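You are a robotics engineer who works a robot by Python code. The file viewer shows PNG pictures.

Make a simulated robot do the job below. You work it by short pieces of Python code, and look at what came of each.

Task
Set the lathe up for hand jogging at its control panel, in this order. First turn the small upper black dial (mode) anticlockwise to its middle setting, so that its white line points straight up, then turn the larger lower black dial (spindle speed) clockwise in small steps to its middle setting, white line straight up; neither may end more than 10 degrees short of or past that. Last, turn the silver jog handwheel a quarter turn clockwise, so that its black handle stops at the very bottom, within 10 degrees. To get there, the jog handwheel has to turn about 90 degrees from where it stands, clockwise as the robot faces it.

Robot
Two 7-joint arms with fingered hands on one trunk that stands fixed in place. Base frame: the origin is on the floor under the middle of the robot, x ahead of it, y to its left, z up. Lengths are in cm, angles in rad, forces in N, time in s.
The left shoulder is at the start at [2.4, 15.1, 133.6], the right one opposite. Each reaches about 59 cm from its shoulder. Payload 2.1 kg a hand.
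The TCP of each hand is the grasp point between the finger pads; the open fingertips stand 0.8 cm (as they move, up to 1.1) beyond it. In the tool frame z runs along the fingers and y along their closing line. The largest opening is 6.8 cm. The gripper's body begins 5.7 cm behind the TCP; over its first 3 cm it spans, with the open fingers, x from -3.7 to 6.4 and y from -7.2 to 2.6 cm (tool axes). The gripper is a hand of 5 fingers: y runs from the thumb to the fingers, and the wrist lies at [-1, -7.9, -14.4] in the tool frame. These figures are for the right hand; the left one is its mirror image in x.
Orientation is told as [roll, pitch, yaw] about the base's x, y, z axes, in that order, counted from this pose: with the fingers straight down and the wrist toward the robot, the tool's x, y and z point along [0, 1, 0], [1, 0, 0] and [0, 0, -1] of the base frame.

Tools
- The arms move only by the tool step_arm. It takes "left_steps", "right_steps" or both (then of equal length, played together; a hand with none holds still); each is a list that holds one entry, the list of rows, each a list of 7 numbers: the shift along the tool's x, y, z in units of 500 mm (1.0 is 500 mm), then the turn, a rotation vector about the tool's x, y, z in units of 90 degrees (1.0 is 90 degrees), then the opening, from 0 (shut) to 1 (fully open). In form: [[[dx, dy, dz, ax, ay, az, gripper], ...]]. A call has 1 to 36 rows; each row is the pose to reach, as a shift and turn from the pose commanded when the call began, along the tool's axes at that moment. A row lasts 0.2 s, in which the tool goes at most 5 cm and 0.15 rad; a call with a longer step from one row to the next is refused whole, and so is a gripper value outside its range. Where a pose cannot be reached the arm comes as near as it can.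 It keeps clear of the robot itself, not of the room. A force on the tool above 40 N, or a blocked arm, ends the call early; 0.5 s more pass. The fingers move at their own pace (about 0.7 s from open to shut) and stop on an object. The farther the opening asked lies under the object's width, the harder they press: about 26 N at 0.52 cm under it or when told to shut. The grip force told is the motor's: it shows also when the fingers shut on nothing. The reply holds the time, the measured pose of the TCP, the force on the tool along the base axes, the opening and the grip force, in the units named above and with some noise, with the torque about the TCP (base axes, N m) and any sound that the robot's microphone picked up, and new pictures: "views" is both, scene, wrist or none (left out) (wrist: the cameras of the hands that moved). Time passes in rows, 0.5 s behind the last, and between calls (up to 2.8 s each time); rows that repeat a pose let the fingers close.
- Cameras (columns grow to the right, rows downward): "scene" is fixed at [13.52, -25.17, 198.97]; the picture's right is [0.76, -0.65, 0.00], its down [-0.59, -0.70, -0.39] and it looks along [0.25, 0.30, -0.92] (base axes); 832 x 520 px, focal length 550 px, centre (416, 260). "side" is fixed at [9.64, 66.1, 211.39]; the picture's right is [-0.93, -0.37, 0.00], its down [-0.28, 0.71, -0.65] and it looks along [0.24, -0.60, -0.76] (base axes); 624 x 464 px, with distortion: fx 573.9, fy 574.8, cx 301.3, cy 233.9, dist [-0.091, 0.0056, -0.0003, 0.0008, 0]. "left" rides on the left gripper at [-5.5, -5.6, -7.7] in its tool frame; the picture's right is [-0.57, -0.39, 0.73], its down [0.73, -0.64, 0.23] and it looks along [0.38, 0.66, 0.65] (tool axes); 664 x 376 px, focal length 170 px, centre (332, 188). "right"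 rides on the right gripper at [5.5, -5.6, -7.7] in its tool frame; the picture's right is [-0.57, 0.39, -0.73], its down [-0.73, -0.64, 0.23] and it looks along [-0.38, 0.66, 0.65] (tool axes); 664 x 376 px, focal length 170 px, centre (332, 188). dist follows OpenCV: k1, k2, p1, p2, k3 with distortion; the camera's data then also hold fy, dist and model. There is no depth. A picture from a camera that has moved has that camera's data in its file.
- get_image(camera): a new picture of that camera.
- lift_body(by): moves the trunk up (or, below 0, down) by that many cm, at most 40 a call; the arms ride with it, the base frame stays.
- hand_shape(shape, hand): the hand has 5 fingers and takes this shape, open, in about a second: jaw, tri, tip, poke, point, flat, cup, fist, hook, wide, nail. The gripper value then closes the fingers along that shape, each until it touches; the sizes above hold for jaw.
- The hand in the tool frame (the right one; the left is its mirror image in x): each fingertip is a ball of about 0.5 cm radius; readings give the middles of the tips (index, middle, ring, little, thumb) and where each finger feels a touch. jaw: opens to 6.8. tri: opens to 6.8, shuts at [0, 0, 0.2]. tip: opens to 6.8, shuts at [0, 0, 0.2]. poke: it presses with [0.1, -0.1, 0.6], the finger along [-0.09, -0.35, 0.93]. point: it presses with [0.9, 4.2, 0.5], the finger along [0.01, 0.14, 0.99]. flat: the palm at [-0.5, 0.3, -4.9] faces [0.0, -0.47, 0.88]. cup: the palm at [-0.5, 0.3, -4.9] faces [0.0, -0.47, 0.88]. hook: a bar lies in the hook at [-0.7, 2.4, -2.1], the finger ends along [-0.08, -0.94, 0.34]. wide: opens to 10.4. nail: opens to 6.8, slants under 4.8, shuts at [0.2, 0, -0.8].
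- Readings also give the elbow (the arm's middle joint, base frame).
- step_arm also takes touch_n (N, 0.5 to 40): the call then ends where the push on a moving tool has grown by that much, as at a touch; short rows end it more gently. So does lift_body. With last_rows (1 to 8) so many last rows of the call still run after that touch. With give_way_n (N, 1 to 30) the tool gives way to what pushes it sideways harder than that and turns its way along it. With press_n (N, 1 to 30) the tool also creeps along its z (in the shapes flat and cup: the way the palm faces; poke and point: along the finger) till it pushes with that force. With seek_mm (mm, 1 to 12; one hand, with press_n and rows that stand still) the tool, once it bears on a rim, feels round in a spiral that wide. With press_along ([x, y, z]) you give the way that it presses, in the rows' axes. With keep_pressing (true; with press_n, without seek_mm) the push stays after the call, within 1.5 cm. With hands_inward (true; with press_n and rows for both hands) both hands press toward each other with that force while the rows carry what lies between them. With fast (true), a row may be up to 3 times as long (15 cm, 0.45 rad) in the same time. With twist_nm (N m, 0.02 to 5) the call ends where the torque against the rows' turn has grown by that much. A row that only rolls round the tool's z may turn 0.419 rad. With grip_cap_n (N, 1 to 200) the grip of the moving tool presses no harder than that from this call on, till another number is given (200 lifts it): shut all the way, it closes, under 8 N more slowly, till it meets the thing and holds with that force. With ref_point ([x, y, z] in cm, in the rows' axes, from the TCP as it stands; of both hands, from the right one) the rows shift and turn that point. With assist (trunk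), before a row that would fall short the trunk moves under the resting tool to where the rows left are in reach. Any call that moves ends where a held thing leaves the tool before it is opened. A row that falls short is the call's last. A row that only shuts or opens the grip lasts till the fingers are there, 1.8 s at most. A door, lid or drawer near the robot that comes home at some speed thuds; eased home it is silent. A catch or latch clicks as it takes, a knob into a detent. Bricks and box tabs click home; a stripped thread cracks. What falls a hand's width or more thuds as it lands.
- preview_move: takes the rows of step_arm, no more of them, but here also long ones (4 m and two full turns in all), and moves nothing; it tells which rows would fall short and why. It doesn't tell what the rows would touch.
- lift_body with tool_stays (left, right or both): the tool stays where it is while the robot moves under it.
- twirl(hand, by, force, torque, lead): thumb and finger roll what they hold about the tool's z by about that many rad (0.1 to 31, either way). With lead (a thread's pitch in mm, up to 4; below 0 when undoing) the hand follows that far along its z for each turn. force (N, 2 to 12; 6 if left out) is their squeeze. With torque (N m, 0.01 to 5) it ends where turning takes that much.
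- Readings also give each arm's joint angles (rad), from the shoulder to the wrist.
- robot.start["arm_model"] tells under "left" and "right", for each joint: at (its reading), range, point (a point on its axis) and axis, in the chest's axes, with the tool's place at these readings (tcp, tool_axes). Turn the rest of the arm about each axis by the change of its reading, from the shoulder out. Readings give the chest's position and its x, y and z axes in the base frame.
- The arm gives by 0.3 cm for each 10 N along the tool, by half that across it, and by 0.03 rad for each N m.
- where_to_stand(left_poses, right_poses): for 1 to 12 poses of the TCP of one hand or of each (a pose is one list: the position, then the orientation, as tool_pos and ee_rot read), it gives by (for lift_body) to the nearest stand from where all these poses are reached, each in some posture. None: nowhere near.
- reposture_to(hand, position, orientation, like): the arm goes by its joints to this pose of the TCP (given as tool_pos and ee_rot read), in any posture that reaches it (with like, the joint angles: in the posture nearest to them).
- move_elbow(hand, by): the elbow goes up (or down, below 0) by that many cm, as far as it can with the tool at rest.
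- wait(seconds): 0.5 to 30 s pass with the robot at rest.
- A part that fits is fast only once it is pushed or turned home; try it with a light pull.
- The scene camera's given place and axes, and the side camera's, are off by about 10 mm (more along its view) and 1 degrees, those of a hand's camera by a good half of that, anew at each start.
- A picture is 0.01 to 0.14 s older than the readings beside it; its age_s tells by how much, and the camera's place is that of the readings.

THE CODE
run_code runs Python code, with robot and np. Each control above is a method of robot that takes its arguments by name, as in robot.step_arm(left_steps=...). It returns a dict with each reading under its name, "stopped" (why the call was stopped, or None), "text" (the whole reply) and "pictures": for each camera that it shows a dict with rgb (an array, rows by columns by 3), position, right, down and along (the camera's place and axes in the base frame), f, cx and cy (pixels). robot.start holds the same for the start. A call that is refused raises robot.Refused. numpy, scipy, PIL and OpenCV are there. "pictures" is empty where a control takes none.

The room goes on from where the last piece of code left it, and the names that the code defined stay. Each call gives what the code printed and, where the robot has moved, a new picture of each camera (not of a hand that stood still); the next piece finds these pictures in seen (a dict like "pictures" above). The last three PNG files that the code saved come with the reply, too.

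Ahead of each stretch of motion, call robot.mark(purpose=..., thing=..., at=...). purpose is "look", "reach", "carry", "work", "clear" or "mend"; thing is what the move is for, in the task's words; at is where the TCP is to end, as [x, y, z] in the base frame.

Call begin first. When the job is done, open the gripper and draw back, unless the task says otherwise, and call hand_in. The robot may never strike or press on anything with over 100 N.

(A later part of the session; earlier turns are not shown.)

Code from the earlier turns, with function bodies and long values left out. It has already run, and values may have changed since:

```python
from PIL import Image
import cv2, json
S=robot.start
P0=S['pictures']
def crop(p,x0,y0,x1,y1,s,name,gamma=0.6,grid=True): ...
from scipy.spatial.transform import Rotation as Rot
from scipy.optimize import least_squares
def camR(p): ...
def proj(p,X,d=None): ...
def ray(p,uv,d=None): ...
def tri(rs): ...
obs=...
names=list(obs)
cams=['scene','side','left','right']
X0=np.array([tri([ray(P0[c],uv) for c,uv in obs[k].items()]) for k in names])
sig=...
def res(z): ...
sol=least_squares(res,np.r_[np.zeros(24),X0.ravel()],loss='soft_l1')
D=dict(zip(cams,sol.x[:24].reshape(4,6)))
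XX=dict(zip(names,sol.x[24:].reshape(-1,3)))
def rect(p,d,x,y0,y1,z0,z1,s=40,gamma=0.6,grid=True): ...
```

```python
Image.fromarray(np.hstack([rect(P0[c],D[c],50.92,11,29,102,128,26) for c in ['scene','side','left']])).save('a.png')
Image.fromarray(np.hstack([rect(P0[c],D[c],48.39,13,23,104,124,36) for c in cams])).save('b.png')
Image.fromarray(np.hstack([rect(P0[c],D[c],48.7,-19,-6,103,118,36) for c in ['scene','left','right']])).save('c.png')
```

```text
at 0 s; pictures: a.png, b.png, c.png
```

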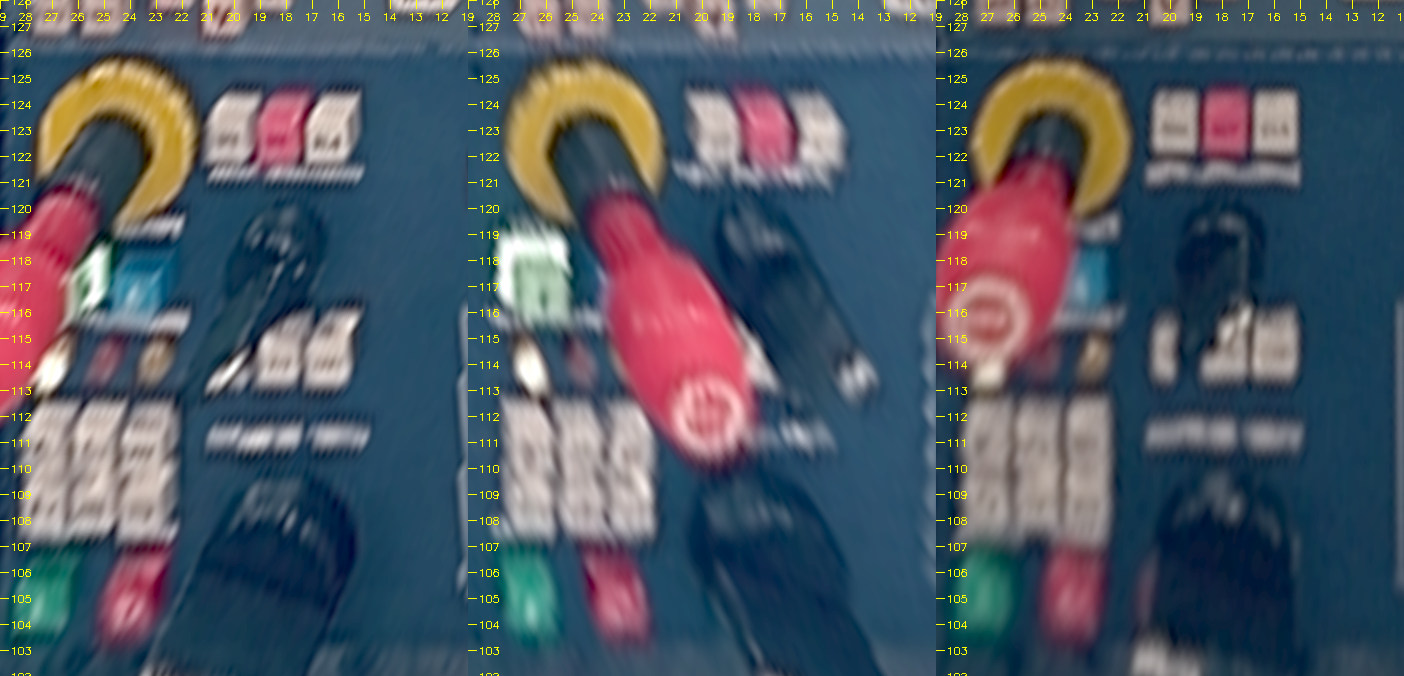

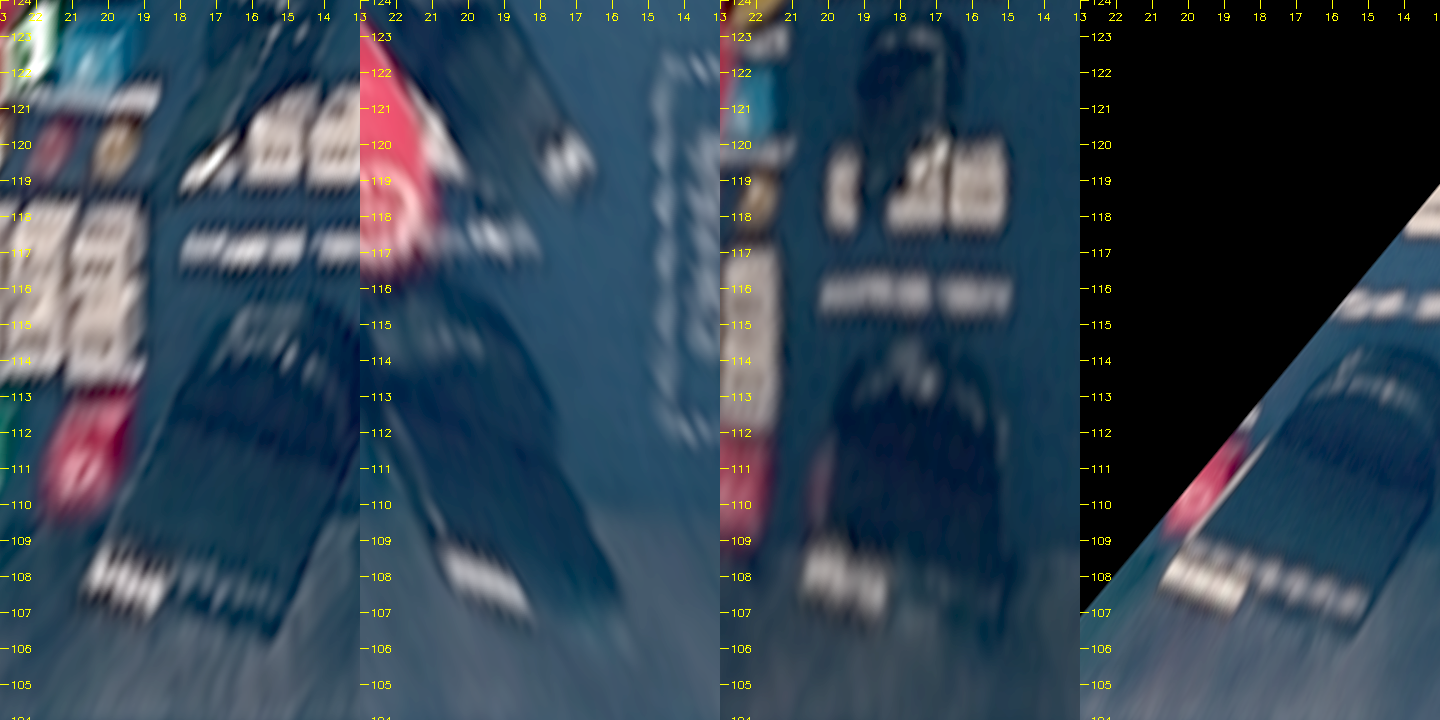

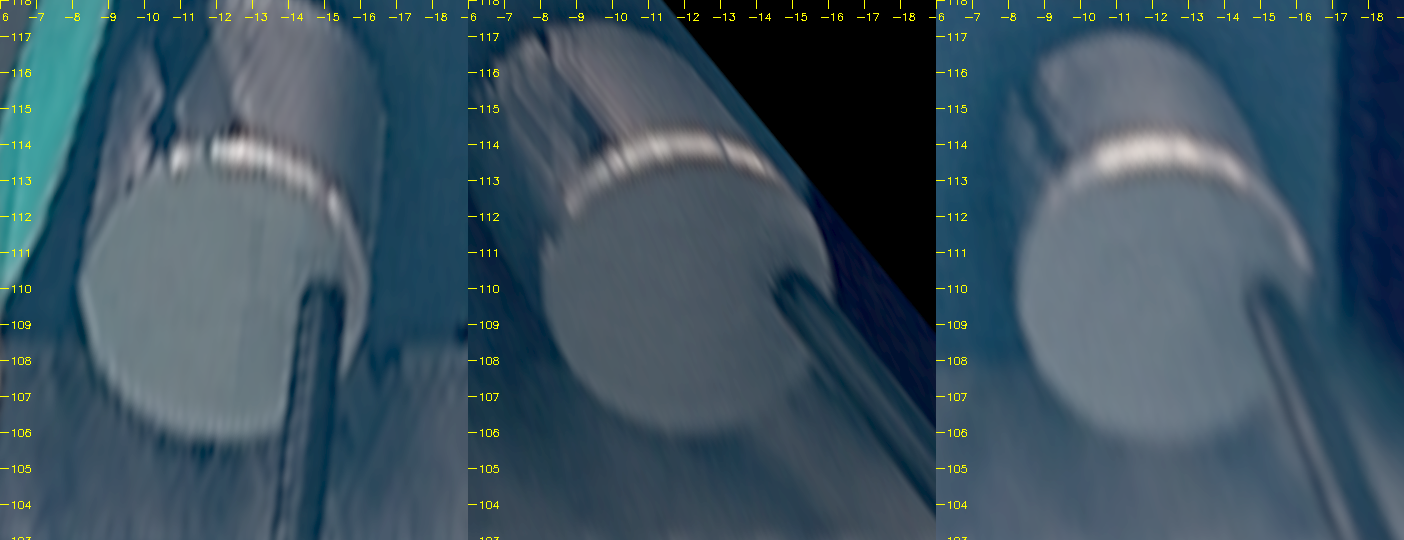

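```python
print('corner',tri([ray(P0['right'],(289,245),D['right']),ray(P0['left'],(618,15.5),D['left']),ray(P0['scene'],(557,339),D['scene'])]))
print('panel corner',tri([ray(P0['right'],(279,230),D['right']),ray(P0['scene'],(550,321),D['scene'])]))
AM=S['arm_model']
R0=np.array([[0,1,0],[1,0,0],[0,0,-1.]]).T
def rpy2R(r): return Rot.from_euler('xyz',r).as_matrix()@R0
def R2rpy(R): return Rot.from_matrix(R@R0.T).as_euler('xyz')
def fk(h,q,st):
    m=AM[h]; R=np.eye(3); t=np.zeros(3); pts=[]
    for i in range(7):
        p=np.array(m['point'][i]); a=np.array(m['axis'][i]); a=a/np.linalg.norm(a)
        pts.append(R@p+t)
        Ri=Rot.from_rotvec(a*(q[i]-m['at'][i])).as_matrix()
        t=R@(p-Ri@p)+t; R=R@Ri
    C=np.array(st['chest axes']).T; c=np.array(st['chest position'])
    return C@(R@np.array(m['tcp'])+t)+c, C@R@np.array(m['tool_axes']).T, np.array([C@p+c for p in pts])
print(fk('left',S['left_joint angles'],S))
def ik(h,p,R,q0,st,w=0.02):
    lo,hi=np.array(AM[h]['range']).T
    def f(q):
        pp,RR,_=fk(h,q,st)
        return np.r_[pp-p,20*Rot.from_matrix(RR@R.T).as_rotvec(),w*(q-q0)]
    s=least_squares(f,np.clip(q0,lo+0.03,hi-0.03),bounds=(lo+0.02,hi-0.02))
    return s.x,np.linalg.norm(s.fun[:6])
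def faceR(roll):
    # tool z along +x ; fingers direction: 0=left, 90=up, 180=right (clockwise as the robot sees it)
    a=np.radians(roll); y=np.array([0,np.cos(a),np.sin(a)]); z=np.array([1.,0,0]); return np.array([np.cross(y,z),y,z]).T
def interp(p0,Ra,p1,Rb,n):
    rv=Rot.from_matrix(Ra.T@Rb).as_rotvec()
    return [(np.array(p0)+(np.array(p1)-p0)*s,Ra@Rot.from_rotvec(rv*s).as_matrix()) for s in np.arange(1,n+1)/n]
def follow(h,way,st,q=None,pr=True):
    q=np.array(st[h+'_joint angles']) if q is None else q
    p,R,_=fk(h,q,st)
    for (p1,R1) in way:
        em=0
        for pp,RR in interp(p,R,p1,R1,8):
            q,e=ik(h,pp,RR,q,st); em=max(em,e)
        p,R=np.array(p1,float),R1
        if pr: print(np.round(p,1),q.round(2),'err',round(em,2),'elbow',fk(h,q,st)[2][3].round(0))
    return q
M=np.array([49.4,17.9,118.7]); Sp=np.array([49.4,17.9,107.3]); back=np.array([-5,0,0])
print('A'); follow('left',[(M+back,faceR(45)),(M,faceR(45)),(M,faceR(0)),(M+back,faceR(0)),(Sp+back,faceR(-75)),(Sp,faceR(-75)),(Sp,faceR(0))],S)
print('B'); follow('left',[(M+back,faceR(45)),(M,faceR(45)),(M,faceR(0)),(M+back,faceR(0)),(Sp+back,faceR(105)),(Sp,faceR(105)),(Sp,faceR(180))],S)
```

```text
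corner [ 49.14329542 -22.23557778 102.13774675]
panel corner [ 51.27339474 -18.92529207 100.30485292]
(array([ 35.56763044,  20.61363501, 140.48714086]), array([[ 5.00986250e-04,  1.00005814e+00,  3.48700925e-03],
       [ 1.00000062e+00, -5.63243019e-04,  2.72930376e-04],
       [ 2.88759306e-04,  3.48642796e-03, -1.00005888e+00]]), array([[  2.481978  ,   9.17973   , 133.593381  ],
       [  2.48338074,  15.089736  , 133.59983301],
       [  7.10225812,  19.67966573, 134.3653774 ],
       [ 18.74186623,  29.1602807 , 138.19356552],
       [ 22.7840585 ,  27.96017024, 143.69618857],
       [ 27.59943386,  21.60092934, 154.84432216],
       [ 30.92497254,  21.60488314, 150.47054143]]))
A
[ 44.4  17.9 118.7] [ 0.49  0.49 -0.83  1.45 -1.42 -1.22  2.76] err 0.0 elbow [ 13.  24. 116.]
[ 49.4  17.9 118.7] [ 0.69  0.34 -0.86  1.05 -1.46 -1.14  2.93] err 0.0 elbow [ 17.  21. 118.]
[ 49.4  17.9 118.7] [ 0.62  0.22 -0.59  1.3  -1.02 -1.14  2.98] err 0.0 elbow [ 17.  18. 117.]
[ 44.4  17.9 118.7] [ 0.42  0.31 -0.58  1.65 -1.01 -1.25  2.88] err 0.0 elbow [ 13.  20. 115.]
[ 44.4  17.9 107.3] [ 0.24 -0.07  0.07  1.56 -0.22 -0.84  2.98] err 0.0 elbow [ 10.  14. 113.]
[ 49.4  17.9 107.3] [ 0.5  -0.09  0.13  1.19 -0.27 -0.72  2.98] err 0.0 elbow [ 15.  14. 115.]
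[ 49.4  17.9 107.3] [ 0.43 -0.15  0.06  1.09 -1.57 -0.62  2.98] err 4.21 elbow [ 14.  12. 115.]
B
[ 44.4  17.9 118.7] [ 0.49  0.49 -0.83  1.45 -1.42 -1.22  2.76] err 0.0 elbow [ 13.  24. 116.]
[ 49.4  17.9 118.7] [ 0.69  0.34 -0.86  1.05 -1.46 -1.14  2.93] err 0.0 elbow [ 17.  21. 118.]
[ 49.4  17.9 118.7] [ 0.62  0.22 -0.59  1.3  -1.02 -1.14  2.98] err 0.0 elbow [ 17.  18. 117.]
[ 44.4  17.9 118.7] [ 0.42  0.31 -0.58  1.65 -1.01 -1.25  2.88] err 0.0 elbow [ 13.  20. 115.]
[ 44.4  17.9 107.3] [ 0.63  0.22 -0.9   0.24 -2.38 -1.4   2.98] err 1.23 elbow [ 16.  18. 117.]
[ 49.4  17.9 107.3] [ 0.72  0.21 -0.87  0.24 -2.41 -1.23  2.98] err 3.85 elbow [ 18.  18. 118.]
[ 49.4  17.9 107.3] [ 0.89  0.36 -1.26  0.24 -2.84 -0.97  2.37] err 3.65 elbow [ 19.  21. 121.]
at 0 s; pictures: none, as the robot has not moved
```

```python
rng=np.random.default_rng(0)
def fkfast_factory(h):
    m=AM[h]; P=np.array(m['point']); A=np.array(m['axis']); A=A/np.linalg.norm(A,axis=1)[:,None]; at=np.array(m['at'])
    K=[np.array([[0,-a[2],a[1]],[a[2],0,-a[0]],[-a[1],a[0],0]]) for a in A]; K2=[k@k for k in K]
    tcp=np.array(m['tcp']); T=Rot.from_matrix(np.array(m['tool_axes']).T).as_matrix()
    def f(q,C,c):
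        R=C.copy(); t=c.copy(); pts=np.zeros((7,3)); ax=np.zeros((7,3))
        for i in range(7):
            pts[i]=R@P[i]+t; ax[i]=R@A[i]; d=q[i]-at[i]
            Ri=np.eye(3)+np.sin(d)*K[i]+(1-np.cos(d))*K2[i]
            t=R@(P[i]-Ri@P[i])+t; R=R@Ri
        return R@tcp+t,R@T,pts,ax
    return f
FK={h:fkfast_factory(h) for h in ['left','right']}
def chest(st,dz=0): return Rot.from_matrix(np.array(st['chest axes']).T).as_matrix(), np.array(st['chest position'],float)+[0,0,dz]
def ik2(h,p,R,q,Cc,it=60,cent=0.0):
    lo,hi=np.array(AM[h]['range']).T; q=np.array(q,float); mid=(lo+hi)/2
    for k in range(it):
        pp,RR,pts,ax=FK[h](q,*Cc)
        e=np.r_[p-pp,20*Rot.from_matrix(R@RR.T).as_rotvec()]
        J=np.vstack([np.cross(ax,pp-pts).T,20*ax.T])
        Jp=J.T@np.linalg.inv(J@J.T+1.0*np.eye(6))
        dq=Jp@e
        if cent and k<it-5:
            u=(q-mid)/((hi-lo)/2); dq+=(np.eye(7)-np.linalg.pinv(J)@J)@(-cent*u**5)
        elif np.linalg.norm(e)<0.01: break
        n=np.abs(dq).max(); 
        if n>0.3: dq*=0.3/n
        q=np.clip(q+dq,lo,hi)
    return q,np.linalg.norm(e),min((q-lo).min(),(hi-q).min())
def sols(h,p,R,Cc,n=14):
    lo,hi=np.array(AM[h]['range']).T; out=[]
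    for k in range(n):
        q=rng.uniform(lo,hi); q[:4]=[0.5,0.6,-0.7,1.3]+rng.normal(0,.3,4)
        q,e,m=ik2(h,p,R,q,Cc,80,0.5)
        if e<0.2 and not any(np.abs(q-o[0]).max()<0.7 for o in out): out.append((q,m))
    return out
for dz in [0,-12]:
    for nm,p,rs in [('M',M,[45,0,225,180]),('S',Sp,[-75,-35,0,105,140,180])]:
        for r in rs:
            print(dz,nm,r,[(q.round(2).tolist(),round(m,2)) for q,m in sols('left',p,faceR(r),chest(S,dz))])
```

```text
0 M 45 [([0.57, 0.2, -0.51, 1.05, 1.36, 0.94, -0.2], np.float64(0.61)), ([0.66, 0.31, -0.78, 1.05, -1.53, -1.09, 2.93], np.float64(0.08))]
0 M 0 [([1.37, 0.44, -1.98, 1.3, -0.07, -1.57, -2.61], np.float64(0.39)), ([1.61, 0.26, -2.46, 1.3, -2.84, 1.53, 0.84], np.float64(0.03)), ([0.54, 0.04, -0.29, 1.3, 1.91, 0.94, -0.27], np.float64(0.44)), ([0.52, -0.05, -0.17, 1.3, -1.33, -0.85, 2.84], np.float64(0.16))]
0 M 225 [([0.99, 0.87, -1.04, 1.47, -1.97, 0.45, 0.92], np.float64(0.89)), ([1.64, 0.88, -2.05, 1.47, 0.22, -0.07, -0.78], np.float64(0.52)), ([1.31, 0.93, -1.54, 1.47, 1.16, -0.24, -1.96], np.float64(1.03)), ([1.69, 0.86, -2.13, 1.47, 2.86, 0.07, 2.91], np.float64(0.01)), ([1.73, -0.36, 2.2, 1.47, -0.57, -1.29, 1.98], np.float64(0.04))]
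0 M 180 [([1.36, 0.88, -1.87, 1.26, -2.05, -0.55, 1.99], np.float64(0.69)), ([0.77, 0.79, -0.83, 1.26, -0.33, 0.37, -0.22], np.float64(1.19)), ([0.74, 0.77, -0.76, 1.26, 2.68, -0.39, 3.0], np.float64(0.0)), ([0.55, 0.3, 0.08, 1.26, 1.56, -0.85, -2.8], np.float64(0.2)), ([0.6, 0.59, -0.37, 1.26, -1.08, 0.54, 0.22], np.float64(0.99))]
0 S -75 [([0.5, -0.1, 0.15, 1.19, 2.86, 0.71, -0.18], np.float64(0.0)), ([0.6, -0.36, 0.6, 1.19, -0.33, -0.62, 2.5], np.float64(0.05)), ([1.04, 0.56, -1.53, 1.19, 0.13, -0.79, -1.93], np.float64(0.97))]
0 S -35 [([1.29, 0.22, -2.34, 0.93, -2.83, 1.1, 1.28], np.float64(0.03)), ([1.0, 0.34, -1.62, 0.93, -0.16, -1.13, -2.21], np.float64(0.74)), ([0.54, -0.05, -0.14, 0.93, 2.0, 0.71, 0.27], np.float64(0.35))]
0 S 0 []
0 S 105 []
0 S 140 []
0 S 180 []
-12 M 45 [([0.63, 0.19, -0.32, 1.53, -1.34, -0.74, 2.23], np.float64(0.6)), ([0.58, -0.15, 0.08, 1.53, 1.47, 0.37, -0.96], np.float64(0.25))]
-12 M 0 [([0.72, -0.03, -0.2, 1.58, -0.96, -1.08, 2.32], np.float64(0.37)), ([1.97, 0.42, -2.33, 1.58, -2.75, 1.55, 0.57], np.float64(0.12)), ([0.72, -0.01, -0.21, 1.58, 2.19, 1.09, -0.82], np.float64(0.39)), ([1.88, 0.49, -2.18, 1.58, 0.29, -1.59, -2.69], np.float64(0.32))]
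-12 M 225 [([1.45, 0.95, -1.22, 1.55, 1.35, -0.68, -2.11], np.float64(0.89)), ([2.16, -0.35, 2.28, 1.55, 2.2, 1.23, -0.98], np.float64(0.05)), ([1.76, 0.97, -1.67, 1.55, -1.64, 0.49, 1.08], np.float64(0.9)), ([2.13, -0.37, 2.24, 1.55, -0.92, -1.25, 2.19], np.float64(0.03))]
-12 M 180 [([0.95, 0.86, -0.65, 1.49, -1.32, 0.44, 0.91], np.float64(1.02)), ([1.43, 1.03, -1.42, 1.49, -0.11, 0.19, 0.02], np.float64(1.02)), ([0.79, 0.61, -0.22, 1.49, 1.48, -0.73, -2.19], np.float64(0.81)), ([1.87, 0.98, -2.08, 1.49, -2.07, -0.32, 2.23], np.float64(0.49))]
-12 S -75 [([1.41, 0.75, -1.61, 1.57, 0.49, -1.04, -2.08], np.float64(0.92)), ([0.67, -0.29, 0.31, 1.57, -0.34, -1.17, 2.67], np.float64(0.11)), ([1.49, 0.74, -1.73, 1.57, -2.62, 1.01, 1.13], np.float64(0.24))]
-12 S -35 [([1.66, 0.47, -2.19, 1.48, -2.74, 1.32, 1.04], np.float64(0.12)), ([0.57, -0.08, -0.1, 1.48, 2.38, 1.04, -0.36], np.float64(0.33)), ([0.56, -0.21, 0.06, 1.48, -0.84, -0.94, 2.66], np.float64(0.19)), ([1.44, 0.56, -1.83, 1.48, 0.22, -1.39, -2.33], np.float64(0.62))]
-12 S 0 [([0.54, 0.04, -0.29, 1.32, 1.93, 0.95, -0.3], np.float64(0.44)), ([0.52, -0.05, -0.17, 1.32, -1.31, -0.86, 2.8], np.float64(0.2)), ([1.4, 0.44, -1.99, 1.32, -0.05, -1.57, -2.61], np.float64(0.39))]
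-12 S 105 [([0.71, -0.21, 0.88, 0.97, 1.83, -1.07, -2.62], np.float64(0.19)), ([0.55, 0.31, -0.3, 0.97, 0.26, 0.76, -0.13], np.float64(0.71)), ([0.94, 0.61, -1.45, 0.97, -1.69, -1.14, 2.61], np.float64(0.39))]
-12 S 140 [([0.75, 0.68, -0.91, 1.08, 0.6, 0.69, -0.56], np.float64(1.04)), ([0.54, 0.36, -0.13, 1.08, -0.56, 0.68, 0.08], np.float64(0.76)), ([0.62, -0.02, 0.56, 1.08, 1.69, -1.04, -2.77], np.float64(0.24)), ([1.12, 0.76, -1.67, 1.08, -1.87, -0.94, 2.33], np.float64(0.67))]
-12 S 180 [([0.56, 0.32, 0.07, 1.28, 1.56, -0.84, -2.76], np.float64(0.24)), ([0.91, 0.86, -1.07, 1.28, 0.08, 0.35, -0.5], np.float64(1.24)), ([0.77, 0.79, -0.8, 1.28, 2.71, -0.37, 3.0], np.float64(0.0)), ([1.38, 0.89, -1.87, 1.28, -2.05, -0.53, 2.0], np.float64(0.69)), ([0.64, 0.66, -0.47, 1.28, -0.96, 0.48, 0.2], np.float64(1.06))]
at 0 s; pictures: none, as the robot has not moved
```

```python
M=np.array([49.0,17.9,118.7]); Sp=np.array([49.0,17.9,107.3]); Wc=np.array([46.8,-12.15,109.8]); Wr=2.85
def wp(a): # handle place, a = clockwise angle from up
    a=np.radians(a); return Wc+Wr*np.array([0,-np.sin(a),np.cos(a)])
pose=lambda p,R:[*map(float,p),*map(float,R2rpy(R))]
import warnings; warnings.filterwarnings('ignore')
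L=[pose(M,faceR(45)),pose(M,faceR(0)),pose(Sp,faceR(-75)),pose(Sp,faceR(-35)),pose(Sp,faceR(0))]
Rr=[pose(wp(90),faceR(90)),pose(wp(135),faceR(135)),pose(wp(180),faceR(180))]
for l,(p,R) in zip(L,[(M,faceR(45)),(M,faceR(0))]): print(np.abs(rpy2R(l[3:])-R).max())
print(np.abs(rpy2R(Rr[0][3:])-faceR(90)).max())
print(robot.where_to_stand(left_poses=L,right_poses=Rr))
def follow2(h,way,st,dz=0,q=None,pr=True,cent=0.1):
    q=np.array(st[h+'_joint angles']) if q is None else q
    Cc=chest(st,dz); p,R,_,_=FK[h](q,*Cc)
    for (p1,R1) in way:
        em=0; mm=9
        for pp,RR in interp(p,R,p1,R1,12):
            q,e,m=ik2(h,pp,RR,q,Cc,15,cent); em=max(em,e); mm=min(mm,m)
        p,R=np.array(p1,float),R1
        if pr: print(np.round(p,1),q.round(2),'err',round(em,2),'margin',round(mm,2),'elbow',FK[h](q,*Cc)[2][3].round(0))
    return q
for dz in [-12,-16,-20,-24]:
    print('dz',dz)
    follow2('left',[(M+back,faceR(45)),(M,faceR(45)),(M,faceR(0)),(M+back,faceR(0)),(Sp+back,faceR(-75)),(Sp,faceR(-75)),(Sp,faceR(0)),(Sp+2*back,faceR(0))],S,dz)
    follow2('right',[(wp(90)+back,faceR(90)),(wp(90),faceR(90)),(wp(135),faceR(135)),(wp(180),faceR(180)),(wp(180)+2*back,faceR(180))],S,dz)
```

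```text
2.220446049250313e-16
2.220446049250313e-16
2.220446049250313e-16
{'stopped': None, 'text': 'by: -20.0', 'by': -20.0, 'pictures': {}}
dz -12
[ 44.   17.9 118.7] [ 0.74  0.69 -0.89  1.89 -0.98 -1.32  2.33] err 0.0 margin 0.19 elbow [ 16.  27. 109.]
[ 49.   17.9 118.7] [ 0.64  0.27 -0.41  1.56 -1.27 -0.83  2.24] err 0.0 margin 0.65 elbow [ 17.  20. 106.]
[ 49.   17.9 118.7] [ 0.7  -0.04 -0.18  1.61 -0.96 -1.08  2.3 ] err 0.0 margin 0.36 elbow [ 18.  14. 106.]
[ 44.   17.9 118.7] [ 0.54 -0.   -0.23  1.95 -0.92 -1.2   2.18] err 0.0 margin 0.37 elbow [ 15.  14. 104.]
[ 44.   17.9 107.3] [ 0.45 -0.28  0.21  1.94 -0.29 -1.33  2.67] err 0.0 margin 0.13 elbow [ 14.  10. 103.]
[ 49.   17.9 107.3] [ 0.65 -0.28  0.3   1.6  -0.34 -1.18  2.68] err 0.0 margin 0.12 elbow [ 17.  10. 106.]
[ 49.   17.9 107.3] [ 0.5  -0.06 -0.15  1.35 -1.31 -0.85  2.78] err 0.0 margin 0.13 elbow [ 15.  13. 103.]
[ 39.   17.9 107.3] [ 0.05 -0.02 -0.22  1.98 -1.23 -0.94  2.58] err 0.0 margin 0.25 elbow [  6.  14. 100.]
[ 41.8 -15.  109.8] [ 0.63  0.79 -1.16  1.68 -1.55 -1.18  2.25] err 0.0 margin 0.27 elbow [ 13. -29. 108.]
[ 46.8 -15.  109.8] [ 0.74  0.63 -1.12  1.36 -1.62 -1.07  2.41] err 0.0 margin 0.6 elbow [ 16. -26. 108.]
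[ 46.8 -14.2 107.8] [ 0.58  0.3  -0.81  1.3  -1.48 -1.18  2.71] err 0.0 margin 0.29 elbow [ 15. -20. 104.]
[ 46.8 -12.2 107. ] [ 0.47 -0.06 -0.43  1.39 -1.3  -1.11  2.85] err 0.0 margin 0.16 elbow [ 14. -13. 103.]
[ 36.8 -12.2 107. ] [ 0.06 -0.01 -0.51  1.97 -1.38 -1.2   2.68] err 0.0 margin 0.18 elbow [  6. -14. 100.]
dz -16
[ 44.   17.9 118.7] [ 0.89  0.73 -0.92  1.96 -0.83 -1.36  2.23] err 0.0 margin 0.19 elbow [ 17.  28. 107.]
[ 49.   17.9 118.7] [ 0.73  0.29 -0.41  1.62 -1.09 -0.86  2.06] err 0.0 margin 0.58 elbow [ 18.  20. 103.]
[ 49.   17.9 118.7] [ 0.82 -0.03 -0.19  1.63 -0.89 -1.17  2.19] err 0.0 margin 0.37 elbow [ 20.  14. 104.]
[ 44.   17.9 118.7] [ 0.67 -0.   -0.23  1.96 -0.86 -1.31  2.06] err 0.0 margin 0.38 elbow [ 18.  14. 102.]
[ 44.   17.9 107.3] [ 0.57 -0.28  0.2   1.98 -0.32 -1.49  2.65] err 0.0 margin 0.12 elbow [ 16.  10. 101.]
[ 49.   17.9 107.3] [ 0.75 -0.27  0.28  1.65 -0.36 -1.33  2.67] err 0.0 margin 0.13 elbow [ 18.  10. 103.]
[ 49.   17.9 107.3] [ 0.55 -0.05 -0.17  1.48 -1.16 -0.92  2.58] err 0.0 margin 0.14 elbow [ 16.  14. 100.]
[ 39.   17.9 107.3] [ 0.14 -0.01 -0.24  2.1  -1.1  -1.05  2.37] err 0.0 margin 0.35 elbow [ 8. 14. 96.]
[ 41.8 -15.  109.8] [ 0.7   0.86 -1.14  1.84 -1.42 -1.14  2.12] err 0.0 margin 0.26 elbow [ 13. -30. 106.]
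[ 46.8 -15.  109.8] [ 0.73  0.67 -1.    1.53 -1.53 -0.95  2.26] err 0.0 margin 0.7 elbow [ 16. -27. 105.]
[ 46.8 -14.2 107.8] [ 0.56  0.3  -0.69  1.48 -1.43 -1.09  2.51] err 0.0 margin 0.49 elbow [ 15. -20. 100.]
[ 46.8 -12.2 107. ] [ 0.52 -0.08 -0.4   1.52 -1.22 -1.15  2.66] err 0.0 margin 0.32 elbow [ 15. -12. 100.]
[ 36.8 -12.2 107. ] [ 0.13 -0.03 -0.52  2.09 -1.3  -1.26  2.48] err 0.0 margin 0.33 elbow [  7. -13.  96.]
dz -20
[ 44.   17.9 118.7] [ 1.05  0.75 -0.94  1.98 -0.68 -1.4   2.15] err 0.0 margin 0.18 elbow [ 18.  28. 106.]
[ 49.   17.9 118.7] [ 0.85  0.32 -0.44  1.65 -0.93 -0.93  1.92] err 0.0 margin 0.55 elbow [ 20.  21. 101.]
[ 49.   17.9 118.7] [ 0.96 -0.02 -0.2   1.61 -0.83 -1.25  2.11] err 0.0 margin 0.38 elbow [ 22.  14. 103.]
[ 44.   17.9 118.7] [ 0.83 -0.01 -0.22  1.94 -0.81 -1.4   1.96] err 0.0 margin 0.38 elbow [ 20.  14. 100.]
[ 44.   17.9 107.3] [ 0.71 -0.29  0.21  1.99 -0.37 -1.63  2.61] err 0.0 margin 0.11 elbow [18.  9. 99.]
[ 49.   17.9 107.3] [ 0.87 -0.27  0.27  1.66 -0.39 -1.45  2.66] err 0.0 margin 0.12 elbow [ 20.  10. 101.]
[ 49.   17.9 107.3] [ 0.62 -0.02 -0.2   1.57 -1.03 -1.02  2.42] err 0.0 margin 0.14 elbow [17. 14. 97.]
[ 39.   17.9 107.3] [ 0.25  0.   -0.25  2.19 -1.   -1.18  2.2 ] err 0.0 margin 0.33 elbow [10. 15. 93.]
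[ 41.8 -15.  109.8] [ 0.79  0.92 -1.12  1.96 -1.26 -1.1   2.  ] err 0.0 margin 0.25 elbow [ 14. -31. 104.]
[ 46.8 -15.  109.8] [ 0.75  0.7  -0.89  1.66 -1.4  -0.85  2.09] err 0.0 margin 0.57 elbow [ 16. -28. 101.]
[ 46.8 -14.2 107.8] [ 0.57  0.26 -0.57  1.61 -1.35 -1.    2.31] err 0.0 margin 0.66 elbow [ 16. -19.  96.]
[ 46.8 -12.2 107. ] [ 0.59 -0.09 -0.4   1.61 -1.14 -1.21  2.49] err 0.0 margin 0.31 elbow [ 16. -12.  97.]
[ 36.8 -12.2 107. ] [ 0.24 -0.05 -0.52  2.18 -1.22 -1.35  2.29] err 0.0 margin 0.32 elbow [  9. -13.  93.]
dz -24
[ 44.   17.9 118.7] [ 1.22  0.76 -0.97  1.98 -0.54 -1.43  2.08] err 0.0 margin 0.18 elbow [ 19.  29. 105.]
[ 49.   17.9 118.7] [ 1.    0.35 -0.49  1.64 -0.79 -0.99  1.83] err 0.0 margin 0.56 elbow [ 21.  22. 100.]
[ 49.   17.9 118.7] [ 1.1  -0.02 -0.2   1.55 -0.78 -1.31  2.05] err 0.0 margin 0.38 elbow [ 23.  14. 102.]
[ 44.   17.9 118.7] [ 0.99 -0.03 -0.21  1.89 -0.78 -1.47  1.89] err 0.0 margin 0.38 elbow [22. 14. 99.]
[ 44.   17.9 107.3] [ 0.88 -0.31  0.23  1.96 -0.44 -1.75  2.57] err 0.0 margin 0.09 elbow [20.  9. 98.]
[ 49.   17.9 107.3] [ 1.01 -0.28  0.29  1.63 -0.43 -1.55  2.64] err 0.0 margin 0.1 elbow [ 22.  10. 100.]
[ 49.   17.9 107.3] [ 0.73 -0.   -0.22  1.62 -0.93 -1.12  2.3 ] err 0.0 margin 0.14 elbow [19. 14. 95.]
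[ 39.   17.9 107.3] [ 0.4   0.   -0.26  2.24 -0.92 -1.31  2.05] err 0.0 margin 0.28 elbow [13. 14. 90.]
[ 41.8 -15.  109.8] [ 0.91  0.96 -1.11  2.05 -1.09 -1.07  1.89] err 0.0 margin 0.24 elbow [ 14. -32. 101.]
[ 46.8 -15.  109.8] [ 0.82  0.72 -0.83  1.74 -1.22 -0.79  1.92] err 0.0 margin 0.48 elbow [ 16. -28.  98.]
[ 46.8 -14.2 107.8] [ 0.62  0.23 -0.5   1.7  -1.23 -0.96  2.1 ] err 0.0 margin 0.63 elbow [ 17. -19.  93.]
[ 46.8 -12.2 107. ] [ 0.69 -0.09 -0.4   1.66 -1.06 -1.28  2.36] err 0.0 margin 0.31 elbow [ 18. -12.  94.]
[ 36.8 -12.2 107. ] [ 0.38 -0.08 -0.52  2.24 -1.16 -1.45  2.12] err 0.0 margin 0.28 elbow [ 12. -12.  90.]
at 0 s; pictures: scene, side
```

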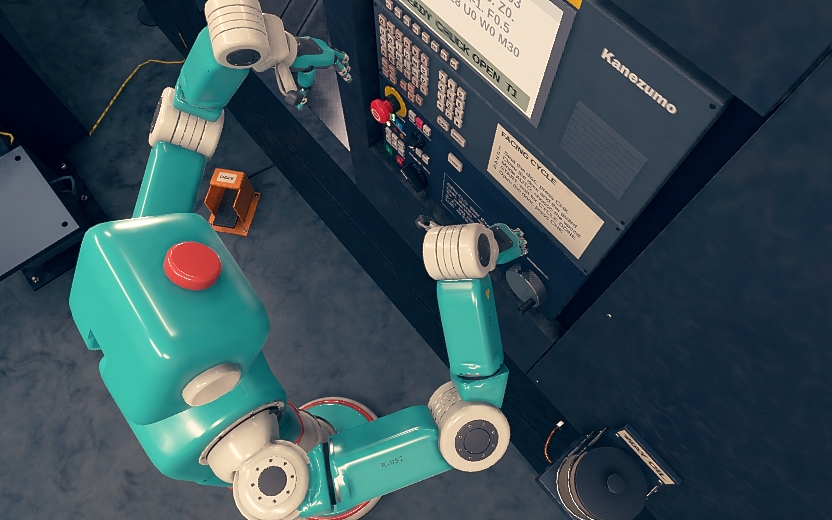

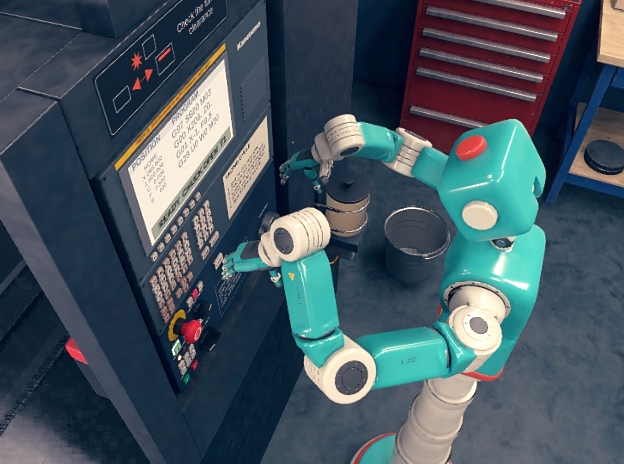

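```python
for dz in [-16,-20]:
    print('dz',dz,'mixed')
    follow2('left',[(M+back,faceR(45)),(M,faceR(45)),(M,faceR(0)),(M+back,faceR(0)),(Sp+back,faceR(105)),(Sp,faceR(105)),(Sp,faceR(140)),(Sp,faceR(180)),(Sp+2*back,faceR(180))],S,dz)
    print('dz',dz,'thumb left')
    follow2('left',[(M+back+[-2,0,2],faceR(150)),(M+back,faceR(225)),(M,faceR(225)),(M,faceR(180)),(M+back,faceR(180)),(Sp+back,faceR(105)),(Sp,faceR(105)),(Sp,faceR(140)),(Sp,faceR(180)),(Sp+2*back,faceR(180))],S,dz)
for nm,LL in [('M',L[:2]),('S-75',L[2:3]),('S-35',L[3:4]),('S0',L[4:]),('S105..180',[pose(Sp,faceR(a)) for a in (105,140,180)])]:
    print(nm,robot.where_to_stand(left_poses=LL)['text'])
print('wheel',robot.where_to_stand(right_poses=Rr)['text'])
```

```text
dz -16 mixed
[ 44.   17.9 118.7] [ 0.89  0.73 -0.92  1.96 -0.83 -1.36  2.23] err 0.0 margin 0.19 elbow [ 17.  28. 107.]
[ 49.   17.9 118.7] [ 0.73  0.29 -0.41  1.62 -1.09 -0.86  2.06] err 0.0 margin 0.58 elbow [ 18.  20. 103.]
[ 49.   17.9 118.7] [ 0.82 -0.03 -0.19  1.63 -0.89 -1.17  2.19] err 0.0 margin 0.37 elbow [ 20.  14. 104.]
[ 44.   17.9 118.7] [ 0.67 -0.   -0.23  1.96 -0.86 -1.31  2.06] err 0.0 margin 0.38 elbow [ 18.  14. 102.]
[ 44.   17.9 107.3] [ 0.5   0.8  -0.79  1.6  -1.84 -0.81  2.32] err 0.0 margin 0.46 elbow [ 12.  30. 104.]
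[ 49.   17.9 107.3] [ 0.9   0.73 -1.25  1.24 -1.7  -0.97  2.47] err 0.0 margin 0.54 elbow [ 17.  28. 107.]
[ 49.   17.9 107.3] [ 1.16  0.88 -1.57  1.3  -1.85 -0.79  2.26] err 0.0 margin 0.55 elbow [ 17.  30. 111.]
[ 49.   17.9 107.3] [ 1.5   0.97 -1.87  1.42 -2.06 -0.41  2.02] err 0.0 margin 0.7 elbow [ 17.  32. 116.]
[ 39.   17.9 107.3] [ 1.1   1.39 -1.46  2.04 -1.68 -0.3   1.43] err 0.0 margin 0.47 elbow [  8.  36. 115.]
dz -16 thumb left
[ 42.   17.9 120.7] [ 0.79  1.2  -0.62  1.99 -0.55 -0.06  0.8 ] err 0.0 margin 0.18 elbow [ 11.  35. 112.]
[ 44.   17.9 118.7] [ 2.    1.15 -1.75  1.86 -1.71  0.62  1.29] err 0.0 margin 0.22 elbow [ 13.  34. 122.]
[ 49.   17.9 118.7] [ 1.67  0.95 -1.35  1.53 -1.67  0.73  1.04] err 0.0 margin 0.68 elbow [ 17.  31. 119.]
[ 49.   17.9 118.7] [ 1.28  0.99 -1.03  1.52 -1.14  0.33  0.98] err 0.0 margin 0.99 elbow [ 16.  32. 115.]
[ 44.   17.9 118.7] [ 1.36  1.24 -1.2   1.86 -1.34  0.17  1.31] err 0.0 margin 0.66 elbow [ 12.  35. 116.]
[ 44.   17.9 107.3] [ 0.24  0.1   0.15  1.6  -0.6   0.47  0.49] err 0.0 margin 0.5 elbow [10. 18. 97.]
[ 49.   17.9 107.3] [ 0.48  0.16  0.05  1.24 -0.35  0.54  0.26] err 0.0 margin 0.51 elbow [14. 19. 99.]
[ 49.   17.9 107.3] [ 0.53  0.48 -0.23  1.3  -0.5   0.49  0.18] err 0.0 margin 0.59 elbow [ 14.  25. 102.]
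[ 49.   17.9 107.3] [ 0.78  0.84 -0.71  1.42 -0.83  0.33  0.31] err 0.0 margin 0.91 elbow [ 15.  30. 108.]
[ 39.   17.9 107.3] [ 0.2   1.18 -0.38  2.04 -0.72  0.07  0.3 ] err 0.0 margin 0.47 elbow [  6.  35. 109.]
dz -20 mixed
[ 44.   17.9 118.7] [ 1.05  0.75 -0.94  1.98 -0.68 -1.4   2.15] err 0.0 margin 0.18 elbow [ 18.  28. 106.]
[ 49.   17.9 118.7] [ 0.85  0.32 -0.44  1.65 -0.93 -0.93  1.92] err 0.0 margin 0.55 elbow [ 20.  21. 101.]
[ 49.   17.9 118.7] [ 0.96 -0.02 -0.2   1.61 -0.83 -1.25  2.11] err 0.0 margin 0.38 elbow [ 22.  14. 103.]
[ 44.   17.9 118.7] [ 0.83 -0.01 -0.22  1.94 -0.81 -1.4   1.96] err 0.0 margin 0.38 elbow [ 20.  14. 100.]
[ 44.   17.9 107.3] [ 0.45  0.79 -0.6   1.74 -1.76 -0.62  2.19] err 0.0 margin 0.45 elbow [ 11.  30. 100.]
[ 49.   17.9 107.3] [ 0.87  0.78 -1.06  1.4  -1.67 -0.79  2.35] err 0.0 margin 0.65 elbow [ 16.  29. 103.]
[ 49.   17.9 107.3] [ 1.21  0.95 -1.48  1.42 -1.82 -0.65  2.23] err 0.0 margin 0.66 elbow [ 16.  31. 108.]
[ 49.   17.9 107.3] [ 1.67  1.01 -1.93  1.49 -2.07 -0.34  2.11] err 0.0 margin 0.63 elbow [ 16.  32. 114.]
[ 39.   17.9 107.3] [ 1.23  1.44 -1.44  2.11 -1.5  -0.17  1.35] err 0.0 margin 0.4 elbow [  8.  36. 112.]
dz -20 thumb left
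[ 42.   17.9 120.7] [ 1.16  1.25 -0.87  1.97  0.04 -0.09  0.35] err 0.0 margin 0.17 elbow [ 11.  35. 111.]
[ 44.   17.9 118.7] [ 2.26  1.08 -1.93  1.78 -1.5   0.64  1.2 ] err 0.0 margin 0.05 elbow [ 13.  33. 121.]
[ 49.   17.9 118.7] [ 1.79  0.9  -1.35  1.44 -1.59  0.83  0.99] err 0.0 margin 0.76 elbow [ 18.  31. 117.]
[ 49.   17.9 118.7] [ 1.45  0.98 -1.08  1.48 -1.21  0.41  1.12] err 0.0 margin 1.03 elbow [ 17.  32. 113.]
[ 44.   17.9 118.7] [ 1.49  1.21 -1.17  1.82 -1.4   0.31  1.45] err 0.0 margin 0.69 elbow [ 12.  35. 114.]
[ 44.   17.9 107.3] [ 0.28  0.12  0.14  1.74 -0.86  0.33  0.79] err 0.0 margin 0.52 elbow [11. 18. 93.]
[ 49.   17.9 107.3] [ 0.51  0.14  0.09  1.4  -0.62  0.4   0.52] err 0.0 margin 0.53 elbow [15. 18. 96.]
[ 49.   17.9 107.3] [ 0.58  0.51 -0.21  1.42 -0.74  0.39  0.48] err 0.0 margin 0.57 elbow [15. 25. 99.]
[ 49.   17.9 107.3] [ 0.89  0.89 -0.73  1.49 -1.08  0.34  0.66] err 0.0 margin 0.95 elbow [ 15.  31. 105.]
[ 39.   17.9 107.3] [ 0.48  1.35 -0.6   2.11 -1.01 -0.01  0.77] err 0.0 margin 0.4 elbow [  7.  36. 109.]
M by: -10.0
S-75 by: -10.0
S-35 by: -20.0
S0 by: -20.0
S105..180 by: -30.0
wheel by: -20.0
at 0 s; pictures: scene, side
```

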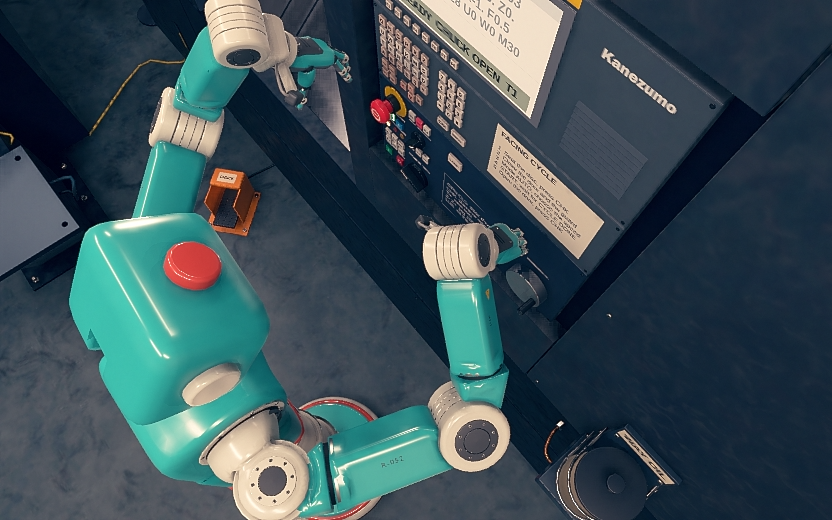

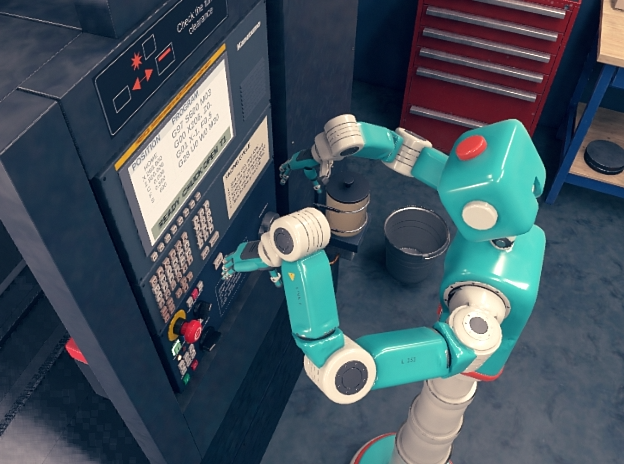

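```python
robot.mark(purpose='reach',thing='mode dial',at=[36.1,20.7,120.4])
r=robot.lift_body(by=-20); print(r['text']); ST=r
P1={c:robot.get_image(camera=c) for c in ['left','right']}
print(P1['left'].keys())
```

```text
time_s: 3.0
left_tool_pos: [35.96, 20.75, 120.3]
left_ee_rot: [0.0, 0.004, 0.001]
left_force: [0.0, -0.7, 0.0]
left_ft_torque: [0.04, 0.0, 0.0]
left_opening: 6.77
left_gripper_force: 0.1
left_shape: jaw
left_fingertips: [[-0.36, 3.77, 0.14], [0.71, 3.89, 0.31], [1.79, 3.84, -0.02], [2.79, 3.75, -1.19], [0.05, -3.94, 0.12]]
left_joint angles: [1.827, 0.827, -0.761, 1.621, 1.253, -2.021, 0.593]
left_elbow: [19.11, 30.0, 118.32]
right_tool_pos: [40.58, -8.81, 110.89]
right_ee_rot: [-0.003, 0.003, 0.0]
right_force: [0.1, -0.7, 0.1]
right_ft_torque: [0.02, 0.06, 0.02]
right_opening: 6.77
right_gripper_force: 0.0
right_shape: jaw
right_fingertips: [[0.37, 3.9, 0.2], [-0.78, 3.8, 0.3], [-1.8, 3.96, 0.0], [-2.79, 3.71, -1.22], [-0.04, -3.9, 0.11]]
right_joint angles: [1.4, 0.372, -0.653, 1.728, 0.738, -2.023, 0.752]
right_elbow: [24.71, -21.62, 110.5]
trunk travel left (down, up): [-37.5, 52.9]
chest position: [2.22, 0.07, 113.88]
chest axes: [[0.9971, -0.0001, -0.0765], [0.0, 1.0, -0.0007], [0.0765, 0.0007, 0.9971]]
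dict_keys(['stopped', 'text', 'taken', 'pictures'])
at 3 s; pictures: scene, right, left, side
```

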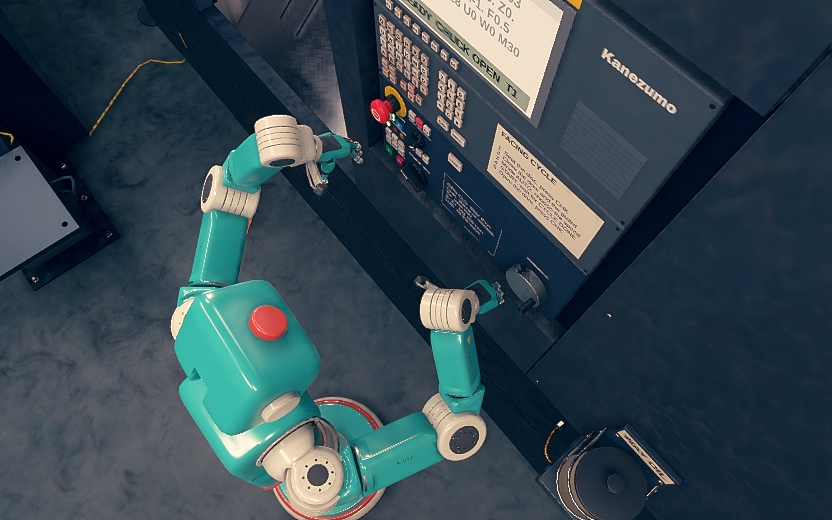

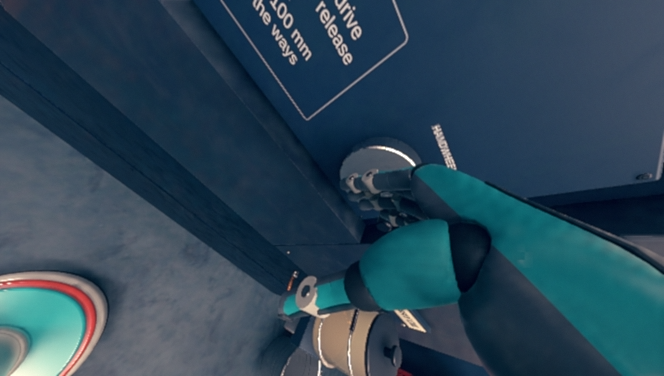

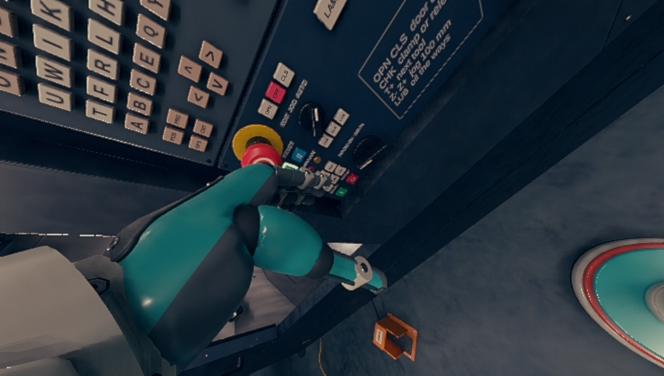

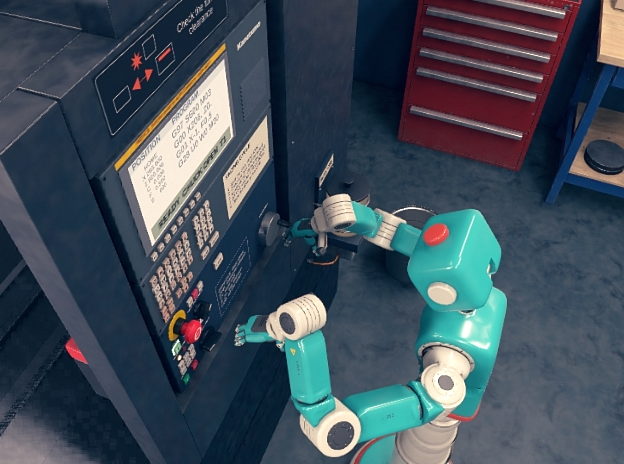

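```python
P1={c:P1[c]['pictures'][c] for c in P1}; P1['scene']=seen['scene']; P1['side']=seen['side']
for c in ['left','right']: print({a:b for a,b in P1[c].items() if a!='rgb'})
crop(P1['left'],255,50,415,200,7,'a.png')
crop(P1['right'],280,20,470,220,5,'b.png')
Image.fromarray(np.hstack([rect(P1['left'],D['left'],50.92,9,27,102,127,36),rect(P1['left'],D['left'],48.39,9,27,102,127,36)])).save('c.png')
```

```text
{'position': array([ 30.42,  15.25, 128.16]), 'right': array([-0.3874, -0.5667, -0.7271]), 'down': array([-0.6403,  0.7329, -0.2301]), 'along': array([ 0.6632,  0.3765, -0.6468]), 'f': 170.1, 'cx': 332.0, 'cy': 188.0, 'age_s': 0.044}
{'position': array([ 34.67,  -3.25, 118.34]), 'right': array([ 0.3896, -0.5647,  0.7276]), 'down': array([-0.6395, -0.7343, -0.2274]), 'along': array([ 0.6627, -0.3767, -0.6472]), 'f': 170.1, 'cx': 332.0, 'cy': 188.0, 'age_s': 0.053}
at 3 s; pictures: a.png, b.png, c.png
```

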